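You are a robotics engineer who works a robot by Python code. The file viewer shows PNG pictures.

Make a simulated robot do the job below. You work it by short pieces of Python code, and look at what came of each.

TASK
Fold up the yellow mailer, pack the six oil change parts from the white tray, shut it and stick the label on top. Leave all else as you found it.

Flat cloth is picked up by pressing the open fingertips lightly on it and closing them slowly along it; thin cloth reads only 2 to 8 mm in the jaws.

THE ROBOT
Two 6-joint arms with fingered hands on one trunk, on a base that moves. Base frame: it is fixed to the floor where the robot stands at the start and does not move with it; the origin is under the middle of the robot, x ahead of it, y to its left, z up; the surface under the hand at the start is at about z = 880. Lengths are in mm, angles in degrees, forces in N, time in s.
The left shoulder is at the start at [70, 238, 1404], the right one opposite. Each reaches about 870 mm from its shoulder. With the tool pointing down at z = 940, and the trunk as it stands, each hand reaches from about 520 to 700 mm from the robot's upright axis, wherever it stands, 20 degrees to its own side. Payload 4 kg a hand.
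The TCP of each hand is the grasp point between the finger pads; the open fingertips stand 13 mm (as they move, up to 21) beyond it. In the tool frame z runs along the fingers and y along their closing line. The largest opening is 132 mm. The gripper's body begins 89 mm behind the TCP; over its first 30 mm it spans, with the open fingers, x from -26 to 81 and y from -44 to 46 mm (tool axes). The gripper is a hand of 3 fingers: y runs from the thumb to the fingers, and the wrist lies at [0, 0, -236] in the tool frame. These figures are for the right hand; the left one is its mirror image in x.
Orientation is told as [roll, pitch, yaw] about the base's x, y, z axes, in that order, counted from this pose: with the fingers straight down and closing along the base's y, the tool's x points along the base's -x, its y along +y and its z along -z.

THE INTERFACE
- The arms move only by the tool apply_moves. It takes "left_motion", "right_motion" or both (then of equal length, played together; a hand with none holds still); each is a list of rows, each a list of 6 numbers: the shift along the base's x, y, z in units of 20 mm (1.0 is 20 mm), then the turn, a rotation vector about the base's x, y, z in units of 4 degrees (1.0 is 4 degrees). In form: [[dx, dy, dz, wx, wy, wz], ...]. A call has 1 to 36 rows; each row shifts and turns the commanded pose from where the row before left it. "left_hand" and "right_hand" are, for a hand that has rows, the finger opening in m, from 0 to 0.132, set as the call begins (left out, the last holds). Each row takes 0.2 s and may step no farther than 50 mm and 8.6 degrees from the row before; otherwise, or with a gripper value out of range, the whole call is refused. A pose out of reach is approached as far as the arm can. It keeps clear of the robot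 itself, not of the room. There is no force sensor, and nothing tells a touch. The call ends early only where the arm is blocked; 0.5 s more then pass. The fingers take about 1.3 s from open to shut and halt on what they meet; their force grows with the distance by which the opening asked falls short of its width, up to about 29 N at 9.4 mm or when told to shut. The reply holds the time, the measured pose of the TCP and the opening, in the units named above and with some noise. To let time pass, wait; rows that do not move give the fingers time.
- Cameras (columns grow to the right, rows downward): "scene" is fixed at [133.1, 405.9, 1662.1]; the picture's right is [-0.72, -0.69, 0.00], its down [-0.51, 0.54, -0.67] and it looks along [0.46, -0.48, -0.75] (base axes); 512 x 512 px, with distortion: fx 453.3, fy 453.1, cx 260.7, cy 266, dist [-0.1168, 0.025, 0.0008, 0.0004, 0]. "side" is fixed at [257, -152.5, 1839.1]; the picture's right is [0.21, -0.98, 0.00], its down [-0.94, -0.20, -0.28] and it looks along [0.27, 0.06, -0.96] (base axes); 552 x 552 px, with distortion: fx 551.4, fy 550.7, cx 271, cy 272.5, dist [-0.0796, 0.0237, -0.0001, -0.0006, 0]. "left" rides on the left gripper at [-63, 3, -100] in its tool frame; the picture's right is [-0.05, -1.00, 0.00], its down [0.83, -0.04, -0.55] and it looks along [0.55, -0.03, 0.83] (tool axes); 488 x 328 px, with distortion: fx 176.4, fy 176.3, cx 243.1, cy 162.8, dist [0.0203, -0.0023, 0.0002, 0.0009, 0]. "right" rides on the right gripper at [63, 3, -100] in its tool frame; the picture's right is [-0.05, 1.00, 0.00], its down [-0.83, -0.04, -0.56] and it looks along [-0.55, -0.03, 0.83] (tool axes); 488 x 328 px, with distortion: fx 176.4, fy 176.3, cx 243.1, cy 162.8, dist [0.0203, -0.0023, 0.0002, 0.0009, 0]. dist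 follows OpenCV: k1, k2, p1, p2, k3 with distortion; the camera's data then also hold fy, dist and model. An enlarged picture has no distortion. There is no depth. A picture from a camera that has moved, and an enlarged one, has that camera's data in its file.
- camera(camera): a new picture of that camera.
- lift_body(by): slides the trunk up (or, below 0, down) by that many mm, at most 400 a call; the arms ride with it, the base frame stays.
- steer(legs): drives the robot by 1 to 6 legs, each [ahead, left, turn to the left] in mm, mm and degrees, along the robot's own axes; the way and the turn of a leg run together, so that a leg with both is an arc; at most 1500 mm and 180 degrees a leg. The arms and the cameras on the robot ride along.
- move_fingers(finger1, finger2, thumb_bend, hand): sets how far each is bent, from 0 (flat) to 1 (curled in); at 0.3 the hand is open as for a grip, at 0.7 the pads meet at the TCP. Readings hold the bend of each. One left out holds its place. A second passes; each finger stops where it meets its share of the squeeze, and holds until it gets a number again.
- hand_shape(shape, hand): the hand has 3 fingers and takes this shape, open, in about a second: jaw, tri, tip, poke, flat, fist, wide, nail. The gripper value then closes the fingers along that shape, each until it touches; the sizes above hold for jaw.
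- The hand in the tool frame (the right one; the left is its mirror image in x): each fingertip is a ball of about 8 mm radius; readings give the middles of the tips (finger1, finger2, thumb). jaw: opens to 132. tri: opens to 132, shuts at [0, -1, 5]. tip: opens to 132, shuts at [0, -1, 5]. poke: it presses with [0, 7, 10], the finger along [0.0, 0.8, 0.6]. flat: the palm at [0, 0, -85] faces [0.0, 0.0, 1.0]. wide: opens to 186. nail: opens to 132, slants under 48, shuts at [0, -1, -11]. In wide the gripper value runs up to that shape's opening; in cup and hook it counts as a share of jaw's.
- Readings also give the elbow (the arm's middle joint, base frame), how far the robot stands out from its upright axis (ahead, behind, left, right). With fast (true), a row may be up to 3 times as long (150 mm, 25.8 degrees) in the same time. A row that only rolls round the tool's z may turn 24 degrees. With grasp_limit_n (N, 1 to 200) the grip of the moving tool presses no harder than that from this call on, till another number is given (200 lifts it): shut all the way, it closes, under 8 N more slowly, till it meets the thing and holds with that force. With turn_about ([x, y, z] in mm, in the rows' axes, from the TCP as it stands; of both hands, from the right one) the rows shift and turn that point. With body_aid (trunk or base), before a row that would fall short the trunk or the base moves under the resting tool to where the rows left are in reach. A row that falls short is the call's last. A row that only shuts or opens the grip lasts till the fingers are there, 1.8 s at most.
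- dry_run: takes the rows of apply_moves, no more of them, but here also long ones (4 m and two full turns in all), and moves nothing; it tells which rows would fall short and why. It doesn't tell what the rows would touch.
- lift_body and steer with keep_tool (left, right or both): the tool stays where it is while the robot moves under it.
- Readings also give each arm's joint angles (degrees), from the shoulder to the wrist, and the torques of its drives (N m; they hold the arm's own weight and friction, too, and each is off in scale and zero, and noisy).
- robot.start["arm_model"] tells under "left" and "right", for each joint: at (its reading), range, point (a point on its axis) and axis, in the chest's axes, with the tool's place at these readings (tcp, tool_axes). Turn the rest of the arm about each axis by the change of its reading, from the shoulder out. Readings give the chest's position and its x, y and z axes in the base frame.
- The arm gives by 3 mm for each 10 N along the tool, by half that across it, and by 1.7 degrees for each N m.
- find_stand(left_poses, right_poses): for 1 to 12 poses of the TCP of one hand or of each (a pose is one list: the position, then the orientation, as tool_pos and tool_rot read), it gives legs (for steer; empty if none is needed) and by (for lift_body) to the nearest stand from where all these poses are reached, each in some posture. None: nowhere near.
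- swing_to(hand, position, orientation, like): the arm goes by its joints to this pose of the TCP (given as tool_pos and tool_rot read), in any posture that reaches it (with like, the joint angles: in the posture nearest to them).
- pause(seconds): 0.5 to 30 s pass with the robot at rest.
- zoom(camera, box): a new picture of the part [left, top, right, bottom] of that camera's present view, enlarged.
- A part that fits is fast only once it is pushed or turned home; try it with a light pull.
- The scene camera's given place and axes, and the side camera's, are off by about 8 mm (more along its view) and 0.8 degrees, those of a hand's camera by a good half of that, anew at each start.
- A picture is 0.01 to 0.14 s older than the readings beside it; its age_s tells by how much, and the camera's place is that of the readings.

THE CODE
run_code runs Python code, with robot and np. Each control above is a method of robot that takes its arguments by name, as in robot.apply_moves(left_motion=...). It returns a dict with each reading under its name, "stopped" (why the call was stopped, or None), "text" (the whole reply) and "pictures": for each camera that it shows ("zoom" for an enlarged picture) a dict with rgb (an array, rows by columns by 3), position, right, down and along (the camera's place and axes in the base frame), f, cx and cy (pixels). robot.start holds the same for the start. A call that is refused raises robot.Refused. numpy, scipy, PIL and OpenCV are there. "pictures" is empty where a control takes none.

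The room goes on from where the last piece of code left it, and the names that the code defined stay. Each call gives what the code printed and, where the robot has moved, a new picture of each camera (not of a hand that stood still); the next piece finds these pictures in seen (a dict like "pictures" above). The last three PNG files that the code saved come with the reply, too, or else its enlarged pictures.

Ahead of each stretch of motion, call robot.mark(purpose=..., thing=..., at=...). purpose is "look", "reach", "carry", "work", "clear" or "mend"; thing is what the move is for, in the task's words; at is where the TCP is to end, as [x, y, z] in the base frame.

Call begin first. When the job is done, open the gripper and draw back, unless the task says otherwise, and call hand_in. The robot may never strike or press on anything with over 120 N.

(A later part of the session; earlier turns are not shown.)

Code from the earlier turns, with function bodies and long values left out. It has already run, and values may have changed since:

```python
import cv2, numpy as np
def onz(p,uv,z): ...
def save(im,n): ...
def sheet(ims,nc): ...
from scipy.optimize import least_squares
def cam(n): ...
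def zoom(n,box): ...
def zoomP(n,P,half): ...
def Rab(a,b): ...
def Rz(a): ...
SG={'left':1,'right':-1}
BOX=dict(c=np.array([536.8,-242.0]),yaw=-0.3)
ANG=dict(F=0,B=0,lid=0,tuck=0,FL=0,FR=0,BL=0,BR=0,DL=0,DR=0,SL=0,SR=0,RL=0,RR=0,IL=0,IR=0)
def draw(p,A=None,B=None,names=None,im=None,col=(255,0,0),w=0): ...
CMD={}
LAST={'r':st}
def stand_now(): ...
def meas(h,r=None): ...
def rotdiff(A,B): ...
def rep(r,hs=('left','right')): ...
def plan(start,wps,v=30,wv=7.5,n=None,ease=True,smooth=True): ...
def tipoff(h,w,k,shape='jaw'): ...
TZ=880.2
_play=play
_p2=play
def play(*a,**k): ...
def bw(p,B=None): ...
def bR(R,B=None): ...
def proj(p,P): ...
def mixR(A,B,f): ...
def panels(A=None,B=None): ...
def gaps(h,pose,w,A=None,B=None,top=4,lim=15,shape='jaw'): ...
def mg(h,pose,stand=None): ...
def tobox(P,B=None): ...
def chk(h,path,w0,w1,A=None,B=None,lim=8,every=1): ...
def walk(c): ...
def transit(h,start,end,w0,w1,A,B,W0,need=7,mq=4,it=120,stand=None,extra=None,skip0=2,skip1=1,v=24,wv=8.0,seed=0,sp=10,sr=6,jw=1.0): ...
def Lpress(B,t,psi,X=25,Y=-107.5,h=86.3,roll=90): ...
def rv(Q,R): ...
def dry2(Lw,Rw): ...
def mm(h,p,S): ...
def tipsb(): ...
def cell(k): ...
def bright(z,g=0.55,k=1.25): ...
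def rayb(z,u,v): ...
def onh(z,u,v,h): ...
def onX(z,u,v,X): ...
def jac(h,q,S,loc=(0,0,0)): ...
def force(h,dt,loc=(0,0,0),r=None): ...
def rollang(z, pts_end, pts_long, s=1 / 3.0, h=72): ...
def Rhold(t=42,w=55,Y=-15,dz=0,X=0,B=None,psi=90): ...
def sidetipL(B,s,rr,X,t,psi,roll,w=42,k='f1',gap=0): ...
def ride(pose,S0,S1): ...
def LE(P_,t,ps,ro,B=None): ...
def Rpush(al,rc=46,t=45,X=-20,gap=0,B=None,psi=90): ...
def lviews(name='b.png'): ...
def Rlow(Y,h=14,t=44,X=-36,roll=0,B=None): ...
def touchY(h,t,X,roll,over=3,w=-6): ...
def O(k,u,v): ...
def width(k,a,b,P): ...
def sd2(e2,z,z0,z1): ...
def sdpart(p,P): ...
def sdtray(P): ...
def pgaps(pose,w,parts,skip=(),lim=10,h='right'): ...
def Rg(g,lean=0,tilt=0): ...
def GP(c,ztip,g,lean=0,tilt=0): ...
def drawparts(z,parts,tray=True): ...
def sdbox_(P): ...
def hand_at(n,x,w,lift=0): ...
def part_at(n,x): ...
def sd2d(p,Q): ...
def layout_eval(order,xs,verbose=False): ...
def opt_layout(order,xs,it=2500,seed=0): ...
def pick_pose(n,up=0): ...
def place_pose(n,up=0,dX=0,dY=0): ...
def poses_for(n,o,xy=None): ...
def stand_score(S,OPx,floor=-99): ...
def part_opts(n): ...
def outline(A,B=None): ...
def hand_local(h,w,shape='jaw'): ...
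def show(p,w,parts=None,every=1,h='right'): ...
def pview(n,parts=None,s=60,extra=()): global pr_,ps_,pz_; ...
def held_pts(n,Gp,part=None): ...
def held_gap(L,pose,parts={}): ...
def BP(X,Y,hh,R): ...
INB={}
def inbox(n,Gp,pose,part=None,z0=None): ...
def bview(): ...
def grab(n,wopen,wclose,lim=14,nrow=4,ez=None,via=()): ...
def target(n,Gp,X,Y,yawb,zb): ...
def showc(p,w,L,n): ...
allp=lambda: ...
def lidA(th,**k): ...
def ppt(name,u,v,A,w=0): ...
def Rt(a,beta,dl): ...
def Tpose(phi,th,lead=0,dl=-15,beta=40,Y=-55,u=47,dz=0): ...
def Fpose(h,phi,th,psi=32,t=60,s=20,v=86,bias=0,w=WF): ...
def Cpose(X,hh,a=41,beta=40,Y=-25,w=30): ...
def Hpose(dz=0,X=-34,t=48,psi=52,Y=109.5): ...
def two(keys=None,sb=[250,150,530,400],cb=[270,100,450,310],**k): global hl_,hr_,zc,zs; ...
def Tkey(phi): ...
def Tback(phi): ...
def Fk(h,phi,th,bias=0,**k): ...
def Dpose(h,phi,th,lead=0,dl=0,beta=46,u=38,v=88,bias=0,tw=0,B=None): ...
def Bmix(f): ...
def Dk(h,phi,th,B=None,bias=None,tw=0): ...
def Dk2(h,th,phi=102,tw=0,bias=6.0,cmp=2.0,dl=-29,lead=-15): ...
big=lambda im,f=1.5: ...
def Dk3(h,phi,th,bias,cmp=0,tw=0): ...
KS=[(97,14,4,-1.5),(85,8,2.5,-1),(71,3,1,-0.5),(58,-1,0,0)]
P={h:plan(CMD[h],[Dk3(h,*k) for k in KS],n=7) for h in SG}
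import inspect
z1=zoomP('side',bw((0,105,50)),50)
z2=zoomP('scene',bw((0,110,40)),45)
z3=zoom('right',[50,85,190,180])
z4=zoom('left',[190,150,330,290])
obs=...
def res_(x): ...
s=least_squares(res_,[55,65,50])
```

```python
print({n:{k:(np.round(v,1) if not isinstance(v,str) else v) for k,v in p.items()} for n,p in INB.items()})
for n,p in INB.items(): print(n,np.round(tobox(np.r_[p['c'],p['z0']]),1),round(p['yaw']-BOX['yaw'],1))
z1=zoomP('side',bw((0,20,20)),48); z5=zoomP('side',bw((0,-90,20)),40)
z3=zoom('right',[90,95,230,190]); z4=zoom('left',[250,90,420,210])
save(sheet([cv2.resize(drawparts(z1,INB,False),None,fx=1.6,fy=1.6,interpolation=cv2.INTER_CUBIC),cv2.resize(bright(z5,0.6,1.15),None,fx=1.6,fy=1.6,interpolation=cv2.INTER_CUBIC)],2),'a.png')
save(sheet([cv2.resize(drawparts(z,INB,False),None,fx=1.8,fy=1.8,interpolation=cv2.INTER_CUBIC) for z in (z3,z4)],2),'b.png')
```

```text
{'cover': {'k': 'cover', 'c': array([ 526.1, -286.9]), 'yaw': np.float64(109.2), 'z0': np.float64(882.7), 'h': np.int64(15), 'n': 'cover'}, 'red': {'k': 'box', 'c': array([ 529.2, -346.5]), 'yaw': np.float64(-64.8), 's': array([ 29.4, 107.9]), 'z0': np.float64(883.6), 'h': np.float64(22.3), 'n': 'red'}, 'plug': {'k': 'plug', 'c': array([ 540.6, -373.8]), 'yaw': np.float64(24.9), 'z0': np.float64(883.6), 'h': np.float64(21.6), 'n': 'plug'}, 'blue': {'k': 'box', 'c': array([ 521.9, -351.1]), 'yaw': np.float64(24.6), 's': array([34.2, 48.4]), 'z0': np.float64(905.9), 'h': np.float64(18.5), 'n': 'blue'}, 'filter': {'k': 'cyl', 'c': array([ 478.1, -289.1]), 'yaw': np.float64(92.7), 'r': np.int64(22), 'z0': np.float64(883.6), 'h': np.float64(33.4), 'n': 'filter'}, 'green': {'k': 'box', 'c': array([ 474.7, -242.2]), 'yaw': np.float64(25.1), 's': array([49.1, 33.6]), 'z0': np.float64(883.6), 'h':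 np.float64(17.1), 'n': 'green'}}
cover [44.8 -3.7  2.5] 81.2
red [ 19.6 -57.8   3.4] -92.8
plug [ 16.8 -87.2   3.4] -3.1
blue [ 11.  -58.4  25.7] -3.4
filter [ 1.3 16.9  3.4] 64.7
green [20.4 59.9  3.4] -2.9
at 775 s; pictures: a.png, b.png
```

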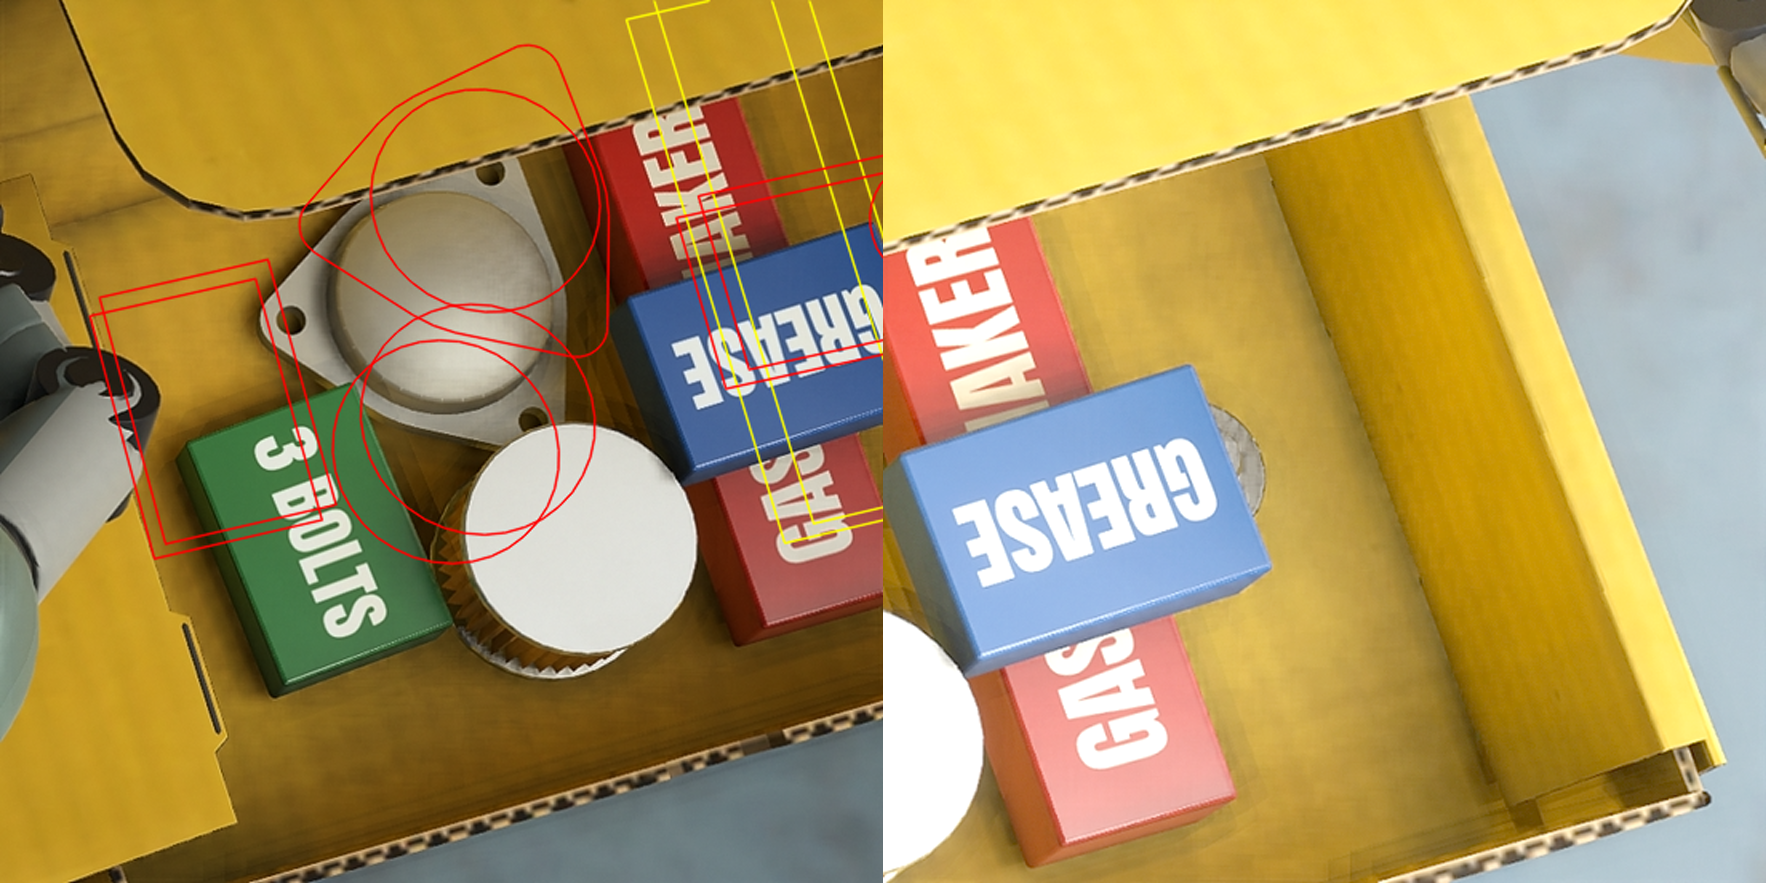

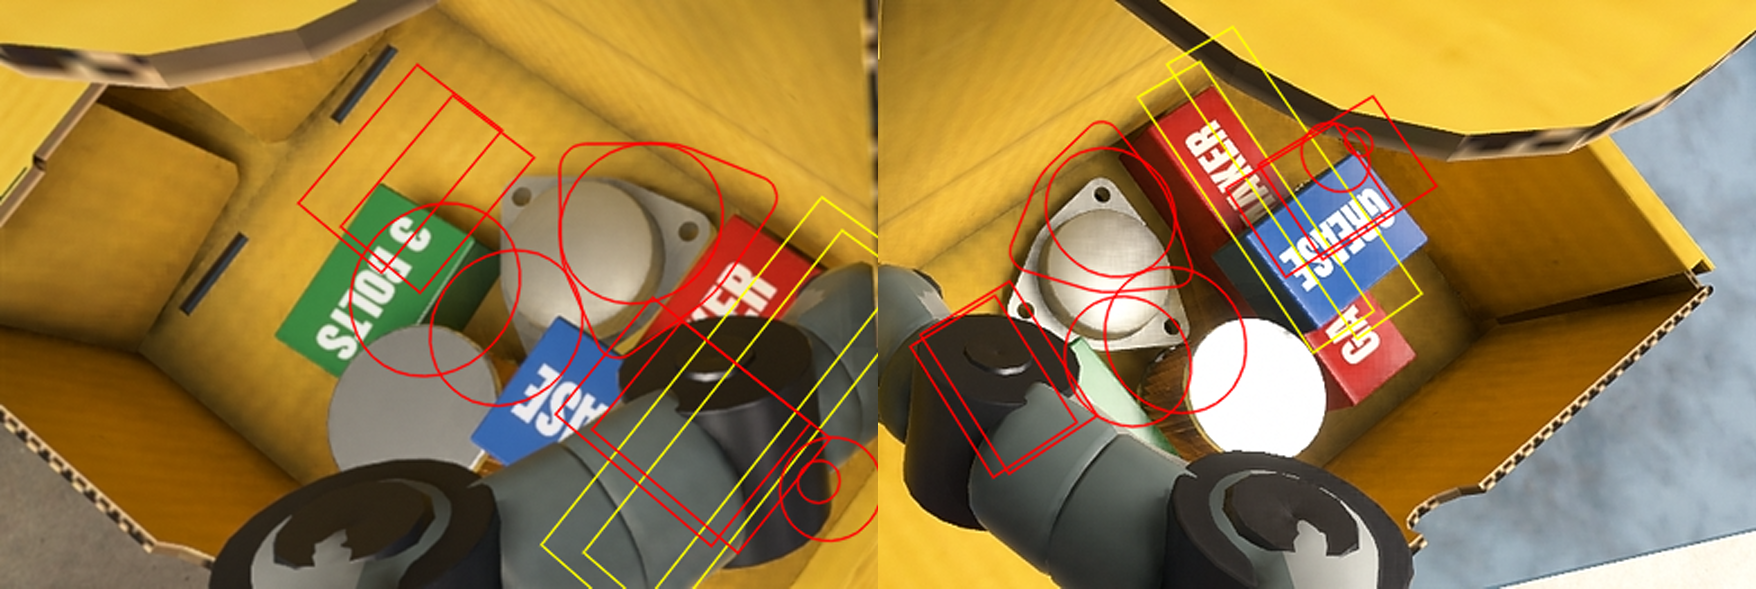

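```python
def bpx(z,px,h,s=1.6): return tobox(np.ravel(onz(z,np.array(px,float)/s,TZ+h)))
G=np.array([bpx(z1,p,20.5) for p in ((188,441),(359,383),(452,621),(283,690))]); print(np.round(G,1))
Fc=bpx(z1,(581,538),36.8); Cc=bpx(z1,(441,302),15); print(np.round(Fc,1),np.round(Cc,1))
Hs=np.array([bpx(z1,p,7.9) for p in ((291,319),(490,172),(530,419))]); print(np.round(Hs,1))
Bq=np.array([bpx(z5,(p[0]-883,p[1]),44.2) for p in ((903,452),(1194,366),(1270,567),(978,664))]); print(np.round(Bq,1))
Rq_=np.array([bpx(z5,(p[0]-883,p[1]),25.7) for p in ((1064,843),(1236,797),(1030,217))]); print(np.round(Rq_,1))
print(np.round(bpx(z5,(1266-883,465),13),1))
print('right foot',[np.round(bpx(z5,(p[0]-883,p[1]),2.5),1) for p in ((1268,170),(1328,330),(1422,585),(1510,800))])
print('left slots',[np.round(bpx(z1,p,2.5),1) for p in ((68,252),(186,624),(218,733))])
# tightest tip path
def tight(SL,RL,E=(109.45,68.0)):
    O=np.array([113.2+69.5*np.cos(np.radians(SL)),1.25+69.5*np.sin(np.radians(SL))]); t=np.radians(SL+RL); H=O+6.7*np.array([np.cos(t),np.sin(t)])
    d=H-E; a=np.arctan2(d[1],d[0])-np.arcsin(min(1,1.25/np.linalg.norm(d))); u=-np.array([np.cos(a),np.sin(a)])
    return np.round(np.degrees(a)),np.round(H,1),np.round(H+66.8*u,1),np.round(H+69.6*u,1)
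for SL in (51,60,70,75,80,82,84,86,88): print(SL,tight(SL,60),tight(SL,80))
```

```text
[[ 14.2  67.6  20.5]
 [ 16.   32.5  20.5]
 [-32.3  30.1  20.5]
 [-35.9  65.   20.5]]
[-25.6   5.5  36.8] [27.7 11.  15. ]
[[33.5 38.5  7.9]
 [50.9 -8.4  7.9]
 [ 2.1  0.1  7.9]]
[[ 14.7 -16.5  44.2]
 [ 15.3 -65.6  44.2]
 [-18.6 -66.   44.2]
 [-20.6 -16.6  44.2]]
[[-49.5 -25.3  25.7]
 [-50.  -54.1  25.7]
 [ 48.8 -54.6  25.7]]
[  1.  -81.6  13. ]
right foot [array([  49.8, -103. ,    2.5]), array([  21.1, -103.1,    2.5]), array([ -23.6, -102.9,    2.5]), array([ -60.9, -104.1,    2.5])]
left slots [array([59.1, 75.4,  2.5]), array([-17.1,  75.7,   2.5]), array([-38.8,  76.2,   2.5])]
51 (np.float64(-10.0), array([154.5,  61.5]), array([88.7, 72.8]), array([85.9, 73.3])) (np.float64(-12.0), array([152.5,  60.3]), array([87.1, 73.9]), array([84.4, 74.5]))
60 (np.float64(-3.0), array([144.6,  67.2]), array([77.9, 71.1]), array([75.1, 71.2])) (np.float64(-6.0), array([142.8,  65.7]), array([76.4, 72.7]), array([73.6, 73. ]))
70 (np.float64(6.0), array([132.7,  71.7]), array([66.2, 64.7]), array([63.4, 64.4])) (np.float64(2.0), array([131.2,  69.9]), array([64.4, 67.9]), array([61.6, 67.8]))
75 (np.float64(13.0), array([126.5,  73.1]), array([61.3, 58.4]), array([58.6, 57.8])) (np.float64(7.0), array([125.1,  71.2]), array([58.8, 62.9]), array([56.1, 62.6]))
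80 (np.float64(23.0), array([120.1,  74. ]), array([58.9, 47.4]), array([56.3, 46.3])) (np.float64(16.0), array([119.,  72.]), array([54.7, 53.8]), array([52. , 53.1]))
82 (np.float64(30.0), array([117.6,  74.2]), array([59.9, 40.5]), array([57.5, 39.1])) (np.float64(22.0), array([116.5,  72.1]), array([54.4, 47.5]), array([51.8, 46.5]))
84 (np.float64(40.0), array([115. ,  74.3]), array([63.8, 31.5]), array([61.7, 29.7])) (np.float64(31.0), array([114. ,  72.2]), array([56.8, 37.7]), array([54.4, 36.3]))
86 (np.float64(54.0), array([112.5,  74.3]), array([73.3, 20.2]), array([71.6, 18. ])) (np.float64(48.0), array([111.5,  72.2]), array([66.9, 22.5]), array([65. , 20.4]))
88 (np.float64(74.0), array([109.9,  74.3]), array([91.5, 10. ]), array([90.8,  7.4])) (np.float64(78.0), array([109.1,  72.1]), array([94.7,  6.9]), array([94.1,  4.1]))
at 775 s; pictures: none, as the robot has not moved
```

```python
INB['green'].update(c=bw((-9.5,48.8,0))[:2],yaw=BOX['yaw']+3,s=np.array([49.5,34.5]))
INB['filter'].update(c=bw((-25.6,5.5,0))[:2]); INB['blue'].update(c=bw((-2.3,-41.2,0))[:2],yaw=BOX['yaw'])
INB['red'].update(c=bw((4,-39.7,0))[:2],yaw=BOX['yaw']-90); INB['plug'].update(c=bw((1,-68.8,0))[:2]); INB['cover'].update(c=bw((28.3,10.5,0))[:2],yaw=INB['cover']['yaw']-30)
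def wallH(SL,RL):
    O=np.array([113.2+69.5*np.cos(np.radians(SL)),1.25+69.5*np.sin(np.radians(SL))]); t=np.radians(SL+RL); return O+6.7*np.array([np.cos(t),np.sin(t)])
def Tball(SL,RL,a,r,gap=0):
    a=np.radians(a); return wallH(SL,RL)+r*np.array([-np.cos(a),-np.sin(a)])+(9.5+gap)*np.array([-np.sin(a),np.cos(a)])
def Fball(SL,u,gap=0):
    s=np.radians(SL); return np.array([113.2,1.25])+u*np.array([np.cos(s),np.sin(s)])+(9.5+gap)*np.array([np.sin(s),-np.cos(s)])
def Spose(T,F,X=-10,beta=25,psi=0):
    d=F-T; L=np.linalg.norm(d); y=np.r_[0,d/L]; z0=np.array([0,y[2],-y[1]]); b=np.radians(beta)
    z=np.cos(b)*z0+np.sin(b)*np.array([1.,0,0]); Rb=Rz(psi)@Rab(z,y); w=L-17
    for _ in range(3):
        o=(tipoff('left',w,'f1')+tipoff('left',w,'f2'))/2; t=tipoff('left',w,'th'); w+=L-np.linalg.norm(o-t)
    R=bR(Rb); return (bw(np.r_[X,(T+F)/2])-R@((o+t)/2),R),w,np.degrees(np.arctan2(d[1],d[0]))
ST=[(51,55,-12,42,16,50,3),(65,55,0,44,12,50,0),(80,57,17,47,2,47,0),(84.5,62,42,49,0,38,0),(86.5,68,58,49,0,32,0),(88.5,78,77,48,0,25,0),(90,88,90,48,0,22,0)]
for beta in (10,25,40):
  print('beta',beta)
  for SL,RL,a,r_,gt,u,gf in ST:
    p,w,g=Spose(Tball(SL,RL,a,r_,gt),Fball(SL,u,gf),X=-12,beta=beta); A={**ANG,'DL':50,'SL':SL,'RL':RL,'IL':180+a-SL-RL}
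    print(SL,a,np.round(tobox(p[0])).astype(int),round(w),round(g),mg('left',p),gaps('left',p,w,A,top=4,lim=12),pgaps(p,w,INB,h='left')[:1])
print(mg('left',CMD['left']),np.round(Rz(-BOX['yaw'])@CMD['left'][1],2))
```

```text
beta 10
51 -12 [-13 141  66] 55 -61 (-1, [46, 9, 11, 73, -74, 56]) [(1.7, 'SL', 'f2tip', 48, 23)] []
65 0 [-13 122  70] 51 -46 (17, [31, 5, 49, 51, -75, 81]) [(-1.2, 'SL', 'f2tip', 48, 23), (10.4, 'RL', 'f1tip', -18, 0), (11.6, 'IL', 'thtip', 44, 11)] []
80 17 [-13 103  63] 47 -24 (15, [29, -6, 60, 18, -78, 92]) [(-5.7, 'DL', 'cam', 58, -98), (-0.9, 'SL', 'f2tip', 44, 23), (1.5, 'IL', 'thtip', 46, 11), (9.2, 'FL', 'f2tip', 46, 38)] []
84.5 42 [-13 100  48] 39 -11 (1, [30, -11, 57, 0, -77, 96]) [(-12.6, 'DL', 'cam', 45, -88), (-0.6, 'SL', 'f2tip', 35, 23), (-0.5, 'IL', 'thtip', 48, 11), (5.3, 'FL', 'f2tip', 45, 30)] []
86.5 58 [-13 101  40] 30 -5 (-2, [31, -13, 54, -7, -75, 98]) [(-6.0, 'DL', 'cam', 39, -82), (-0.7, 'IL', 'thtip', 48, 12), (-0.7, 'SL', 'f2tip', 29, 23), (3.6, 'FL', 'f2tip', 45, 25)] []
88.5 77 [-13 106  32] 17 -3 (-2, [32, -14, 51, -10, -74, 99]) [(-5.9, 'DL', 'cam', 39, -75), (-0.8, 'SL', 'f2tip', 22, 23), (-0.7, 'IL', 'thtip', 47, 11), (2.3, 'FL', 'f2tip', 44, 18)] []
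90 90 [-13 110  28] 9 1 (-4, [33, -15, 49, -15, -73, 100]) [(-3.7, 'DL', 'cam', 36, -72), (-0.5, 'IL', 'thtip', 47, 11), (-0.5, 'SL', 'f1tip', 24, 0), (2.1, 'FL', 'f2tip', 44, 15)] []
beta 25
51 -12 [-14 141  66] 55 -61 (19, [22, 9, 51, 77, -63, 70]) [(0.6, 'SL', 'f2tip', 45, 22), (10.6, 'RL', 'f1tip', -20, 1)] []
65 0 [-14 122  70] 51 -46 (26, [17, 4, 67, 52, -62, 85]) [(-2.2, 'SL', 'f2tip', 45, 22), (8.6, 'RL', 'f1tip', -17, 1), (11.6, 'IL', 'thtip', 44, 11)] []
80 17 [-14 103  63] 47 -24 (3, [17, -8, 75, 15, -66, 93]) [(-1.6, 'SL', 'f2tip', 42, 22), (1.5, 'IL', 'thtip', 46, 11), (8.0, 'FL', 'f2tip', 47, 35), (10.6, 'RL', 'f1tip', -18, 1)] []
84.5 42 [-14 100  48] 39 -11 (-11, [17, -14, 72, -5, -65, 95]) [(-0.9, 'SL', 'f2tip', 32, 22), (-0.5, 'IL', 'thtip', 48, 11), (4.7, 'FL', 'f2tip', 46, 27), (7.9, 'BL', 'f1tip', 68, -40)] []
86.5 58 [-14 101  39] 30 -5 (-15, [18, -16, 70, -12, -63, 96]) [(-0.8, 'SL', 'f2tip', 26, 22), (-0.7, 'IL', 'thtip', 48, 12), (3.3, 'FL', 'f2tip', 45, 22), (5.7, 'BL', 'f1tip', 68, -34)] []
88.5 77 [-14 106  31] 17 -3 (-16, [18, -16, 68, -15, -62, 97]) [(-0.8, 'SL', 'f2tip', 19, 22), (-0.7, 'IL', 'thtip', 47, 11), (2.2, 'FL', 'f2tip', 45, 15), (4.3, 'BL', 'f1tip', 68, -28)] []
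90 90 [-14 110  27] 9 1 (-18, [19, -17, 66, -20, -61, 98]) [(-0.5, 'IL', 'thtip', 47, 11), (-0.5, 'SL', 'f1tip', 27, 1), (2.1, 'FL', 'f2tip', 45, 12), (3.7, 'BL', 'f1tip', 68, -25)] []
beta 40
51 -12 [-15 140  66] 55 -61 (29, [10, 6, 64, 81, -47, 70]) [(-0.4, 'SL', 'f2tip', 42, 21), (9.7, 'RL', 'f1tip', -19, 2)] []
65 0 [-15 122  70] 51 -46 (23, [8, 1, 76, 51, -46, 84]) [(-3.2, 'SL', 'f2tip', 42, 21), (7.4, 'RL', 'f1tip', -17, 2), (11.6, 'IL', 'thtip', 44, 11)] []
80 17 [-15 103  62] 47 -24 (-2, [7, -10, 82, 13, -48, 91]) [(-2.3, 'SL', 'f2tip', 39, 21), (1.5, 'IL', 'thtip', 46, 11), (7.0, 'FL', 'f2tip', 48, 33), (8.8, 'RL', 'f1tip', -17, 2)] []
84.5 42 [-15 100  47] 39 -11 (-16, [8, -16, 78, -7, -46, 94]) [(-1.1, 'SL', 'f2tip', 30, 21), (-0.5, 'IL', 'thtip', 48, 11), (4.2, 'FL', 'f2tip', 47, 24), (9.1, 'BL', 'f1tip', 70, -42)] []
86.5 58 [-15 101  38] 30 -5 (-20, [8, -17, 76, -16, -45, 95]) [(-0.9, 'SL', 'f2tip', 24, 21), (-0.7, 'IL', 'thtip', 48, 12), (3.0, 'FL', 'f2tip', 47, 19), (6.8, 'BL', 'f1tip', 70, -37)] []
88.5 77 [-15 106  30] 17 -3 (-21, [9, -17, 74, -19, -43, 97]) [(-0.9, 'SL', 'f2tip', 17, 21), (-0.7, 'IL', 'thtip', 47, 11), (2.1, 'FL', 'f2tip', 46, 12), (5.3, 'BL', 'f1tip', 70, -30)] []
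90 90 [-15 110  27] 9 1 (-22, [9, -18, 73, -24, -43, 98]) [(-0.5, 'IL', 'thtip', 47, 11), (-0.5, 'SL', 'f1tip', 29, 2), (2.1, 'FL', 'f2tip', 46, 9), (3.8, 'F', 'th', 75, -73)] []
(22, [22, -1, 80, 31, -69, 53]) [[-0.6   0.6   0.52]
 [ 0.37  0.79 -0.49]
 [-0.71 -0.1  -0.7 ]]
at 775 s; pictures: none, as the robot has not moved
```

```python
S0=np.array(stand_now())
def Sd(a,l,t,z): d=Rz(S0[2])@[a,l,0]; return (S0[0]+d[0],S0[1]+d[1],S0[2]+t,z)
def Lset(beta,X=-12):
    return [Spose(Tball(SL,RL,a,r_,gt),Fball(SL,u,gf),X=X,beta=beta)[0] for SL,RL,a,r_,gt,u,gf in ST]
LS={b:Lset(b) for b in (20,30)}
out=[]
for a in (0,-40,-80,-120):
  for l in (0,-30,-60,-90):
    for z in (49,0,-50,-100):
        S=Sd(a,l,0,z); mr=mm('right',CMD['right'],S); mr2=mm('right',Dk3('right',48,-1,0),S)
        for b in LS:
            ml=min(mm('left',p,S) for p in LS[b]); out.append((round(min(ml,mr2),1),a,l,z,b,round(ml),round(mr),round(mr2),round(mm('left',CMD['left'],S))))
out.sort(reverse=True)
for o in out[:25]: print(o)
print([o for o in out if o[1]==0 and o[2]==0])
```

```text
(14.3, -80, -90, -50, 30, 15, 13, 14, 33)
(13.9, -80, -90, -100, 30, 14, 13, 14, 34)
(13.7, -80, -60, -100, 20, 14, 16, 18, 30)
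(13.7, -120, -60, -100, 30, 14, 17, 18, 22)
(10.6, -80, -90, -100, 20, 11, 13, 14, 34)
(10.1, -40, -90, -100, 20, 14, 6, 10, 30)
(10.1, -120, -90, -100, 30, 10, 14, 15, 21)
(8.8, -40, -90, -50, 20, 14, 5, 9, 35)
(8.6, -40, -90, 0, 30, 9, 5, 9, 34)
(8.0, -40, -90, -50, 30, 8, 5, 9, 35)
(7.4, -40, -90, -100, 30, 7, 6, 10, 30)
(6.8, -120, -30, -100, 30, 7, 21, 20, 23)
(6.7, -40, -60, 0, 20, 7, 14, 17, 30)
(6.7, -80, -30, -50, 20, 7, 20, 21, 26)
(5.9, -80, -30, -100, 20, 6, 20, 21, 26)
(5.7, -80, -60, -50, 30, 6, 17, 18, 30)
(5.5, -80, -60, 0, 30, 5, 17, 18, 29)
(5.2, -120, -30, -50, 30, 5, 18, 15, 18)
(4.7, -40, -60, -50, 20, 5, 15, 17, 31)
(4.6, -80, -60, -100, 30, 5, 16, 18, 30)
(4.0, -40, -60, -100, 20, 4, 15, 17, 30)
(3.5, -80, -60, -50, 20, 3, 17, 18, 30)
(3.3, -40, -60, 49, 30, 3, 15, 18, 30)
(3.0, -40, -90, 0, 20, 3, 5, 9, 34)
(2.6, -120, 0, -50, 30, 3, 18, 15, 19)
[(-14.3, 0, 0, 49, 20, -14, 24, 25, 22), (-19.3, 0, 0, 0, 20, -19, 24, 25, 22), (-21.7, 0, 0, 49, 30, -22, 24, 25, 22), (-23.6, 0, 0, -50, 20, -24, 24, 26, 22), (-26.9, 0, 0, -100, 20, -27, 24, 26, 22), (-27.2, 0, 0, 0, 30, -27, 24, 25, 22), (-33.3, 0, 0, -50, 30, -33, 24, 26, 22), (-38.6, 0, 0, -100, 30, -39, 24, 26, 22)]
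at 775 s; pictures: none, as the robot has not moved
```

```python
CL={h:[Dk3(h,50,-1,0),Dk3(h,75,-1,3),Dk2(h,0,cmp=-1),Dk2(h,25,tw=4,cmp=-1),Dk2(h,50,tw=9,cmp=-1)] for h in SG}
CR=[Cpose(-75,145),Cpose(-66,96,a=60),Cpose(-60,82,a=70)]
print([mm(h,p,S0) for h in SG for p in CL[h]],[mm('right',p,S0) for p in CR])
out=[]
for a in (-40,-70,-100,-130):
  for l in (-20,-40,-60,-80):
    for z in (49,0,-50,-100):
        S=Sd(a,l,0,z); mr=mm('right',CMD['right'],S); ml=min(mm('left',p,S) for p in LS[20])
        c1=min(mm('left',p,S) for p in CL['left']); c2=min(mm('right',p,S) for p in CL['right']); c3=min(mm('right',p,S) for p in CR)
        out.append((round(min(ml,mr,c1,c2),1),a,l,z,round(ml),round(mr),round(c1),round(c2),round(c3)))
out.sort(reverse=True)
for o in out[:15]: print(o)
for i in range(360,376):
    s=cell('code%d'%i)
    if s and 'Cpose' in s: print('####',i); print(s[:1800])
```

```text
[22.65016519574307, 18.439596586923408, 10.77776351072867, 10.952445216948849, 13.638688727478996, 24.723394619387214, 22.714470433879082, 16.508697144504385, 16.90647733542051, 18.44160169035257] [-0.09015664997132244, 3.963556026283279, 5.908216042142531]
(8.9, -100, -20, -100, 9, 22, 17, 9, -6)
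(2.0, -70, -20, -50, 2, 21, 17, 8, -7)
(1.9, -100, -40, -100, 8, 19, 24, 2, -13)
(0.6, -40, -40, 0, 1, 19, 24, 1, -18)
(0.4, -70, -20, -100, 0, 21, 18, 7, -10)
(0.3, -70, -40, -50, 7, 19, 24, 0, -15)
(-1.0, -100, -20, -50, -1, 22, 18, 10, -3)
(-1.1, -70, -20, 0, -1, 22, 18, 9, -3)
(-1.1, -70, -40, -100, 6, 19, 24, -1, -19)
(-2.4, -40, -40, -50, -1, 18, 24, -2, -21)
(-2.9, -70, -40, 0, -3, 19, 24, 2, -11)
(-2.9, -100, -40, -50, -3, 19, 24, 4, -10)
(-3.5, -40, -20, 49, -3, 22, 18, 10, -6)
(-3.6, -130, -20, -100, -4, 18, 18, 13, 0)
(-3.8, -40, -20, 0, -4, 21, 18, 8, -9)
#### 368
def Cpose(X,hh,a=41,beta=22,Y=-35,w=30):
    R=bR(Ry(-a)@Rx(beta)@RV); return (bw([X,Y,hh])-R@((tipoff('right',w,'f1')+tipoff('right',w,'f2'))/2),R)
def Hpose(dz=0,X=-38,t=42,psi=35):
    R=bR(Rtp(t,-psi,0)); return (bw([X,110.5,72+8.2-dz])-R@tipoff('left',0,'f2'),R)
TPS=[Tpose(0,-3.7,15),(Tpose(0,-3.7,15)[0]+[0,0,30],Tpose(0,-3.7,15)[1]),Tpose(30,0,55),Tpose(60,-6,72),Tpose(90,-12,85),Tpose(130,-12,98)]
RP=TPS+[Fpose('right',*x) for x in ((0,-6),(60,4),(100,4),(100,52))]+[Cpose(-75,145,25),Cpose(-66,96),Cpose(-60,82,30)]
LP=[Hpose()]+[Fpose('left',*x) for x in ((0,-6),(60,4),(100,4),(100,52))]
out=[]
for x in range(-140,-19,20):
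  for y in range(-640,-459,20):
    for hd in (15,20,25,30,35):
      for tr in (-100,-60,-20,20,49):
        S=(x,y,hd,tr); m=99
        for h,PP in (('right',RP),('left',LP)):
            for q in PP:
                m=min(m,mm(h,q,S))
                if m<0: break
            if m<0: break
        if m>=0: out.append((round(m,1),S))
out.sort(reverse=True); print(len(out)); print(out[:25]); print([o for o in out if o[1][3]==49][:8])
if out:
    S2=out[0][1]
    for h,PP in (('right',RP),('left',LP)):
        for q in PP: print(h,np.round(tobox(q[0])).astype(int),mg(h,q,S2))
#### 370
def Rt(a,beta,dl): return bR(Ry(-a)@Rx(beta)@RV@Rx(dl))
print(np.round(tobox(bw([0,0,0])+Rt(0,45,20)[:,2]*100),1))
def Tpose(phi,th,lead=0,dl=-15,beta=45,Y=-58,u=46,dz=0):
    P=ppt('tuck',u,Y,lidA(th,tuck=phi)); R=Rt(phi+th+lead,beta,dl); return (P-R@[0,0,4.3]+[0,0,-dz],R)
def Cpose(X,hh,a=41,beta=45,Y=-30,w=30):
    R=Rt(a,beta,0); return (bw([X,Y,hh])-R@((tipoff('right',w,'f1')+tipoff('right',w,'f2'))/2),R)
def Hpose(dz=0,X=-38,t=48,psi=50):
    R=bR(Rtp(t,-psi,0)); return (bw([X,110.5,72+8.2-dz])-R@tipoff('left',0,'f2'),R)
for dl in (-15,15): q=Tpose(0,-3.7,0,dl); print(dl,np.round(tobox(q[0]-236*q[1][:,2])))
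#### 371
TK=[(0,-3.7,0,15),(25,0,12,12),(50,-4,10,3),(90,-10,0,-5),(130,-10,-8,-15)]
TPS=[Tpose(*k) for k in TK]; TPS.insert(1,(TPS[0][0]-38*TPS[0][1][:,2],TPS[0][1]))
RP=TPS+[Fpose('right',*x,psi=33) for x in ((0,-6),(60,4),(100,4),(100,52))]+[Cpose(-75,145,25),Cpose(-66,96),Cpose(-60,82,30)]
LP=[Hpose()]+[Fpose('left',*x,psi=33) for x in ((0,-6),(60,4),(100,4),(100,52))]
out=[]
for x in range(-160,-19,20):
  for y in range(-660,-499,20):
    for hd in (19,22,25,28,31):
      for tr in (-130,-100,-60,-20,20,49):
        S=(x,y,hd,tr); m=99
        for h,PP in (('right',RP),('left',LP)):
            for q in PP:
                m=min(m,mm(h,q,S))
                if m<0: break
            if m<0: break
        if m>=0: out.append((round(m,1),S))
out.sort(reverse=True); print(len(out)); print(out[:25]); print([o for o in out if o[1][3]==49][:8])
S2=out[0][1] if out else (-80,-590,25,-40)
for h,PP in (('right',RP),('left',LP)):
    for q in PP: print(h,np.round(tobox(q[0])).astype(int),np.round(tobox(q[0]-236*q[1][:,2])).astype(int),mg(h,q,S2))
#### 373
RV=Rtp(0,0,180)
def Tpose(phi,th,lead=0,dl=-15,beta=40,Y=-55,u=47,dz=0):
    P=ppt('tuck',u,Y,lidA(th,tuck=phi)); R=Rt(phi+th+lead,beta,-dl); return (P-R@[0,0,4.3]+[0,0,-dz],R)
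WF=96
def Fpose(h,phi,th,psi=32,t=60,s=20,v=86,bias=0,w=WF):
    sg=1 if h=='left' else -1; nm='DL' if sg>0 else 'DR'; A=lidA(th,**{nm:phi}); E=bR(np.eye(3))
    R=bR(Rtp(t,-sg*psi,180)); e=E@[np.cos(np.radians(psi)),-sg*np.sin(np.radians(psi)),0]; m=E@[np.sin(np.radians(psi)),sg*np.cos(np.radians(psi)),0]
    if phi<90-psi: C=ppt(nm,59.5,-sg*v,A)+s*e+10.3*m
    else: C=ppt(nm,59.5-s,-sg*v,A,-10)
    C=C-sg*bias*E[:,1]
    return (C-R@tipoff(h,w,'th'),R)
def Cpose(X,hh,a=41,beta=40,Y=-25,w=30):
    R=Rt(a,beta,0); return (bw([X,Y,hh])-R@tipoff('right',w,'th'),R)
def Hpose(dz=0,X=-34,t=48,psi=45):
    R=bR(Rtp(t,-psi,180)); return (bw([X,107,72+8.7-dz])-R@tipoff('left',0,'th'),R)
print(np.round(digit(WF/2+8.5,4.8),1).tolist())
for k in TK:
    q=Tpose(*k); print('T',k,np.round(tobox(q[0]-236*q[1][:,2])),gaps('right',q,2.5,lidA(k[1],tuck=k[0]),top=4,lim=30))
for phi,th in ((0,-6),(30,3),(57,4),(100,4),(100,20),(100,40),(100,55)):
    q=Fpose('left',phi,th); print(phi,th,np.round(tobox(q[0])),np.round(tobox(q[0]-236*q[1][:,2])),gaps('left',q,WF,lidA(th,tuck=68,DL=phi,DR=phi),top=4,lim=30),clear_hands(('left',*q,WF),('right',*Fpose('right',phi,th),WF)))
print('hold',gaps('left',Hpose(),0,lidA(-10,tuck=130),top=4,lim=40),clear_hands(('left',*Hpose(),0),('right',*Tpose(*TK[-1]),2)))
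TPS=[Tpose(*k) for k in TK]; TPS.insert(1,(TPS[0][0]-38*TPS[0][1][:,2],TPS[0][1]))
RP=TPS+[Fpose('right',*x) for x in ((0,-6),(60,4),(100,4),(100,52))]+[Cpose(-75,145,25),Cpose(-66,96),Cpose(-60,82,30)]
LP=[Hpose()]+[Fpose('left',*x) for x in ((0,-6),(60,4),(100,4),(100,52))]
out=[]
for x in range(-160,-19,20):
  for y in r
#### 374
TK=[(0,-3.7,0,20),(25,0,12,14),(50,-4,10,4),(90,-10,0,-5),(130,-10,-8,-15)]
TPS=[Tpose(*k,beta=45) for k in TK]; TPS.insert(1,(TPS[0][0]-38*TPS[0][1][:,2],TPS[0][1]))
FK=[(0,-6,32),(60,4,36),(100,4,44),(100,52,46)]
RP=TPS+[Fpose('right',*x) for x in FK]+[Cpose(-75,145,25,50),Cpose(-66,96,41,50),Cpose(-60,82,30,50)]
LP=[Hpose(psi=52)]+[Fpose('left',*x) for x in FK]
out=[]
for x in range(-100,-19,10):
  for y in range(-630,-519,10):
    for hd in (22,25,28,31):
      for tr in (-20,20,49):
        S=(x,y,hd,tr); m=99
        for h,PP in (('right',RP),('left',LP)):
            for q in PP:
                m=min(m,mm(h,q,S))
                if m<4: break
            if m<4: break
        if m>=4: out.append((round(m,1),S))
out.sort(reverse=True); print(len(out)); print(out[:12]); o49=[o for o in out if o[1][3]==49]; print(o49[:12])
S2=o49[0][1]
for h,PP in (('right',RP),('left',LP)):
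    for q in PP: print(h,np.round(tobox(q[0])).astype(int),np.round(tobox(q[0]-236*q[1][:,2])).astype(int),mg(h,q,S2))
at 775 s; pictures: none, as the robot has not moved
```

```python
LS={b:Lset(b) for b in (22,28,34)}
out=[]
for a in (-30,-45,-60,-75):
  for l in (-60,-70,-80,-90):
    for z in (49,10):
        S=Sd(a,l,0,z); mr=mm('right',CMD['right'],S)
        for b in LS:
            m=[mm('left',p,S) for p in LS[b]]; out.append((round(min(min(m),mr),1),a,l,z,b,np.round(m).astype(int).tolist(),round(mr)))
out.sort(reverse=True)
for o in out[:8]: print(o)
for o in [o for o in out if o[3]==49][:8]: print(o)
print(LAST['r']['text'][:2500])
```

```text
(10.1, -60, -90, 10, 34, [12, 31, 26, 19, 14, 13, 11], 10)
(8.6, -45, -80, 10, 28, [11, 31, 26, 17, 12, 11, 9], 9)
(8.1, -60, -80, 10, 34, [13, 32, 25, 16, 11, 10, 8], 13)
(8.0, -75, -70, 10, 34, [9, 26, 24, 15, 11, 10, 8], 16)
(7.4, -75, -80, 10, 34, [7, 25, 25, 18, 14, 13, 11], 15)
(6.6, -30, -70, 10, 22, [10, 30, 25, 16, 10, 9, 7], 9)
(6.5, -60, -70, 10, 28, [7, 25, 24, 17, 12, 11, 9], 16)
(6.4, -45, -90, 10, 34, [17, 36, 27, 17, 12, 11, 9], 6)
(6.2, -45, -80, 49, 34, [6, 26, 25, 15, 10, 10, 8], 10)
(5.2, -30, -70, 49, 28, [6, 26, 24, 13, 8, 7, 5], 10)
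(5.2, -30, -80, 49, 34, [12, 31, 25, 13, 8, 7, 5], 7)
(5.0, -45, -90, 49, 34, [5, 25, 26, 18, 13, 13, 11], 7)
(4.9, -45, -70, 49, 34, [7, 27, 24, 12, 8, 7, 5], 13)
(4.5, -30, -80, 49, 28, [5, 25, 26, 16, 11, 10, 8], 7)
(3.9, -30, -90, 49, 34, [10, 31, 26, 16, 11, 10, 8], 4)
(3.2, -30, -90, 49, 28, [3, 24, 27, 19, 14, 13, 11], 4)
time_s: 774.5
left_tool_pos: [459.7, -176.5, 1044.8]
left_tool_rot: [-7.4, -45.0, -4.1]
left_width: 0.2
left_shape: wide
left_bend: [0.7, 0.69, 0.7]
left_fingertips: [[-12.7, 8.9, 5.1], [12.0, 10.8, 5.9], [-0.4, -3.5, 2.7]]
left_joint angles: [21.4, 0.0, 0.0, 82.0, 30.8, -69.3, 53.1]
left_joint torques: [9.86, 0.92, -0.34, 4.74, 0.93, 0.61, 0.09]
left_elbow: [15.6, -280.6, 1168.4]
right_tool_pos: [577.0, -395.5, 1041.1]
right_tool_rot: [-7.7, 45.1, -120.4]
right_width: 1.4
right_shape: jaw
right_bend: [0.71, 0.7, 0.7]
right_fingertips: [[12.1, 7.4, 4.6], [-12.1, 8.0, 4.7], [-0.1, -6.9, 2.0]]
right_joint angles: [22.1, 0.3, 0.0, 80.7, 31.7, -69.0, 52.2]
right_joint torques: [15.0, -0.09, 1.17, 5.65, 0.29, 0.36, 0.27]
right_elbow: [239.7, -701.5, 1167.0]
left joints allow a turn about the tool's z of: [220.0, -120.0]
right joints allow a turn about the tool's z of: [120.0, -220.0]
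trunk travel left (down, up): [-899.0, 41.0]
robot x, y, heading: [-67.2, -588.7, 27.8]
stands out: [691.0, 264.0, 294.0, 296.0]
chest position: [-62.1, -587.5, 1453.5]
chest axes: [[0.8866, 0.4625, -0.0029], [-0.4625, 0.8866, 0.0], [0.0026, 0.0013, 1.0]]
at 775 s; pictures: none, as the robot has not moved
```

```python
ANG.update(SL=51,RL=52,IL=64)
def Fp(SL,u,gap,gam,w,X=-8,beta=32):
    F=Fball(SL,u,gap); g=np.radians(gam); T=F-(w+17)*np.array([np.cos(g),np.sin(g)]); return Spose(T,F,X,beta)[0]
SW=Sd(-45,-80,0,49); print(np.round(SW,1))
for SL,u,gap,gam in ((51,54,10,-50),(51,54,2,-47),(65,54,2,-34),(80,52,2,-20)):
    p=Fp(SL,u,gap,gam,64); A={**ANG,'DL':50,'SL':SL}
    print(SL,np.round(tobox(p[0])).astype(int),mg('left',p),mg('left',p,SW),gaps('left',p,64,A,top=4,lim=16))
P0=Fp(51,54,10,-50,64); A={**ANG,'DL':52}
Ls=CMD['left']
W0=[(Ls[0]+bR(np.eye(3))@[-22,16,-18],mixR(Ls[1],P0[1],0.3)),(P0[0]+bR(np.eye(3))@[-8,16,26],mixR(Ls[1],P0[1],0.8))]
pa=transit('left',Ls,P0,2,64,A,BOX,W0,need=8,it=80,skip0=2,skip1=0,v=18)
chk('left',pa,2,64,A,lim=14)
```

```text
[ -69.7 -680.5   27.8   49. ]
51 [-11 139  65] (28, [14, 6, 67, 61, -54, 80]) (14, [27, 13, 46, 73, -56, 68]) [(8.3, 'SL', 'f2tip', 47, 18), (10.3, 'IL', 'thtip', 51, 7), (12.7, 'RL', 'f1tip', -22, -2)]
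51 [-11 131  68] (27, [14, 4, 70, 55, -55, 83]) (19, [25, 12, 51, 67, -56, 73]) [(0.7, 'SL', 'f2tip', 47, 18), (5.5, 'RL', 'f1tip', -15, -2), (10.4, 'IL', 'thtip', 60, 7)]
65 [-11 115  71] (15, [13, -2, 77, 31, -58, 91]) (30, [22, 7, 63, 44, -56, 84]) [(0.6, 'SL', 'f2tip', 47, 18), (5.6, 'RL', 'f1tip', -15, -2), (11.5, 'IL', 'thtip', 59, 8)]
80 [-11  97  68] (-6, [13, -11, 79, 7, -59, 93]) (23, [21, 0, 69, 20, -58, 90]) [(0.4, 'SL', 'f2tip', 45, 18), (6.9, 'RL', 'f1tip', -16, -2), (10.7, 'FL', 'f2tip', 52, 38), (10.9, 'IL', 'thtip', 59, 8)]
transit cost 253 rows 9 margin 23.3 gap 8.1
0 [ 32 127 156] 18 (23, [21, 0, 80, 34, -68, 54]) [(0.6, 'DL', 'f2tip', 51, -69)]
1 [ 23 132 144] 38 (25, [19, 2, 79, 40, -66, 57]) [(6.9, 'DL', 'f2tip', 62, -53)]
2 [ 15 136 132] 58 (26, [18, 4, 78, 44, -64, 61]) []
3 [  9 140 118] 64 (27, [17, 4, 77, 46, -64, 66]) []
4 [  3 145 105] 64 (28, [17, 5, 75, 48, -63, 71]) [(11.7, 'IL', 'f2tip', -14, -7), (11.7, 'RL', 'f2tip', 14, -7)]
5 [ -1 148  92] 64 (28, [17, 6, 72, 50, -62, 76]) [(8.1, 'RL', 'f2tip', 0, 1), (8.1, 'SL', 'f2tip', 83, 1), (9.4, 'IL', 'f2tip', -19, 1)]
6 [ -4 148  80] 64 (29, [16, 6, 70, 53, -60, 79]) [(8.2, 'RL', 'f2tip', -12, 7), (8.2, 'SL', 'f2tip', 71, 7), (13.5, 'IL', 'f2tip', -20, 7)]
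7 [ -8 143  70] 64 (29, [15, 6, 68, 59, -56, 80]) [(9.1, 'SL', 'f2tip', 55, 14), (10.2, 'RL', 'f1tip', -16, -5)]
8 [-11 139  65] 64 (28, [14, 6, 67, 61, -54, 80]) [(8.3, 'SL', 'f2tip', 47, 18), (10.3, 'IL', 'thtip', 51, 8), (12.7, 'RL', 'f1tip', -22, -2)]
at 775 s; pictures: none, as the robot has not moved
```

```python
ax,ay,az=bR(np.eye(3)).T
P0b=(P0[0]+2*ay,P0[1])
W=[(Ls[0]+bR(np.eye(3))@[-5,5,-3],mixR(Ls[1],P0[1],0.08)),(bw([19,141,139]),mixR(Ls[1],P0[1],0.35)),(bw([1,152,98]),mixR(Ls[1],P0[1],0.65)),(bw([-5,151,78]),mixR(Ls[1],P0[1],0.85)),P0b]
pa=[(Ls[0]+0.5*ay,Ls[1])]+plan(Ls,W,v=16)
chk('left',pa,2,64,A,lim=14)
robot.mark(purpose='mend',thing='yellow mailer (left side wall, come unlatched)',at=[float(x) for x in pa[-1][0]])
r=play(pa,None,lw=64 if False else 0.064*1000) if False else None
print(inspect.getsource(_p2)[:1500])
```

```text
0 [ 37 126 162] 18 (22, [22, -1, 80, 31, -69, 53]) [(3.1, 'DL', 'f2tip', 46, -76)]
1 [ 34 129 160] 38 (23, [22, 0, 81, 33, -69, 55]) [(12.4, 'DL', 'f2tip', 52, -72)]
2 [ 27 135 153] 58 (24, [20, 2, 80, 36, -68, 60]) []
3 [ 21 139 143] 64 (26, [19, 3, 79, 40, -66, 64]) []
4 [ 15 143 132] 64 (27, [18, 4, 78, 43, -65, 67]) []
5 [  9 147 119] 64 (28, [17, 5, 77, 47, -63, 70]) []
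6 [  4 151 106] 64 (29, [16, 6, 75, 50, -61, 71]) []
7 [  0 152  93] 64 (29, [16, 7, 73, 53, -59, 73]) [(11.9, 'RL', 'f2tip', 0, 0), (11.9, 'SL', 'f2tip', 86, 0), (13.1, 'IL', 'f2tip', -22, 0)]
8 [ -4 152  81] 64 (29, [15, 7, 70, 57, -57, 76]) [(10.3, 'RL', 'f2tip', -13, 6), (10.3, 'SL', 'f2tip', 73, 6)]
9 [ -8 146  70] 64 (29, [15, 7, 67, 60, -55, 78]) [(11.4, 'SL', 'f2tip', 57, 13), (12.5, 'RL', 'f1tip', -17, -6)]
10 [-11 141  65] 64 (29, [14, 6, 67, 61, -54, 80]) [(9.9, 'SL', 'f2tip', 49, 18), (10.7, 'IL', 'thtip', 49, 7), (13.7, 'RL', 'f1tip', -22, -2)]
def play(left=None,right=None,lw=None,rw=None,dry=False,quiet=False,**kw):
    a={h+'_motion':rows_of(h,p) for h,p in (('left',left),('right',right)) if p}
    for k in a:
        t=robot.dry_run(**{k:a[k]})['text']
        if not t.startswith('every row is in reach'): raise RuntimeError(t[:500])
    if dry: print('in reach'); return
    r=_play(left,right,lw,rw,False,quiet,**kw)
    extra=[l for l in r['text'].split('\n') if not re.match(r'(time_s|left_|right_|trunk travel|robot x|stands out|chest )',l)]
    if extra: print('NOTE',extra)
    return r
at 775 s; pictures: none, as the robot has not moved
```

```python
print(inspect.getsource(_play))
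robot.mark(purpose='mend',thing='yellow mailer (left side wall, come unlatched)',at=[float(x) for x in pa[-1][0]])
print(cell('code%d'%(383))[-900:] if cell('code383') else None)
```

```text
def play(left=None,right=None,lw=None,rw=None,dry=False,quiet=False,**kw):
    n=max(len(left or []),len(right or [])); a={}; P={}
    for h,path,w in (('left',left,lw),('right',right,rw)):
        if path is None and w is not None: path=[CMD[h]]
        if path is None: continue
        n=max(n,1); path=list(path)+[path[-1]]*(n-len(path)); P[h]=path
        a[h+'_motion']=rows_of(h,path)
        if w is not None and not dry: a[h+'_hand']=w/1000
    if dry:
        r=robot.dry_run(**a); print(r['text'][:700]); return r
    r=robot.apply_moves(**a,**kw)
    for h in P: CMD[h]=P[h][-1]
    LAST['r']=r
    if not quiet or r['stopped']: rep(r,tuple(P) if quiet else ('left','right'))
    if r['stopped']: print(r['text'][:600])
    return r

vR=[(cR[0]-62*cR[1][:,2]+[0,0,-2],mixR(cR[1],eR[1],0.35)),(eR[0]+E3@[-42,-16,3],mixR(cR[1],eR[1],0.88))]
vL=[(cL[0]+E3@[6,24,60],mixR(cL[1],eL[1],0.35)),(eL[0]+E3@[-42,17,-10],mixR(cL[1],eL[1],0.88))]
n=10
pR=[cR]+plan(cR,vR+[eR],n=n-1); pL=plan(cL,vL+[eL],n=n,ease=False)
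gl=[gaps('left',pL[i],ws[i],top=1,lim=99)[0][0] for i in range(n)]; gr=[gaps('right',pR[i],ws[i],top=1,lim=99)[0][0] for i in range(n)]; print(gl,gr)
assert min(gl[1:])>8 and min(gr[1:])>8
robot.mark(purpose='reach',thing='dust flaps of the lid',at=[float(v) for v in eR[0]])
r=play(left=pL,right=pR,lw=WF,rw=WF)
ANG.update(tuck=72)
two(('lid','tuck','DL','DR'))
at 775 s; pictures: none, as the robot has not moved
```

```python
def leg_to(S):
    s=stand_now(); t=S[2]-s[2]; d=Rz(-t/2)@Rz(-s[2])@np.array([S[0]-s[0],S[1]-s[1],0])/np.sinc(t/360); return [float(d[0]),float(d[1]),float(t)]
robot.mark(purpose='mend',thing='yellow mailer (left side wall, come unlatched)',at=[float(x) for x in pa[-1][0]])
r=play(pa,None,lw=64); tipsb()
pre={h:meas(h) for h in SG}
r=robot.steer(legs=[leg_to(SW)],keep_tool='both'); rep(r)
for h in SG: print(h,np.round(meas(h)[0]-pre[h][0],1),np.round(rotdiff(meas(h)[1],pre[h][1]),1))
ANG.update(DL=50)
two(None,sb=[230,170,510,420],cb=[280,130,450,320])
```

```text
t 778.6 stopped None stand [ -67.2 -588.7   27.8   49. ]
left [ 409.5 -185.4  943.7] w 63.0 q [ 13   7  69  61 -54  81]  err [ 0.37 -0.66 -1.09] rot [0.14 0.21 0.12]
right [ 576.7 -395.4 1041.2] w 1.4 q [ 22   0  81  32 -69  52]  err [ 1.12  0.75 -0.77] rot [-0.12 -0.11 -0.3 ]
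left [[2.5, 168.6, 34.1], [-18.6, 158.1, 26.7], [-7.6, 111.9, 93.3]]
right [[52.7, -122.5, 165.7], [38.2, -130.9, 148.8], [35.5, -115.8, 159.1]]
t 781.4 stopped None stand [ -70.  -683.9   27.6   49.7]
left [ 406.5 -184.1  944.8] w 63.0 q [ 26  14  48  73 -57  69]  err [-2.63  0.64  0.01] rot [0.22 0.15 0.12]
right [ 576.8 -394.9 1040.5] w 1.5 q [ 32  -9  65  22 -62  53]  err [ 1.22  1.25 -1.47] rot [-0.12 -0.11 -0.1 ]
left [-3.   1.3  1.1] [ 0.1 -0.1 -0. ]
right [ 0.1  0.5 -0.7] [-0.   0.   0.2]
left [[0.5, 171.2, 35.2], [-20.6, 160.7, 27.8], [-9.7, 114.4, 94.3]]
right [[52.1, -121.2, 164.4], [36.6, -129.9, 148.3], [35.8, -115.4, 158.4]]
at 781 s; pictures: scene, left, side, a.png
```

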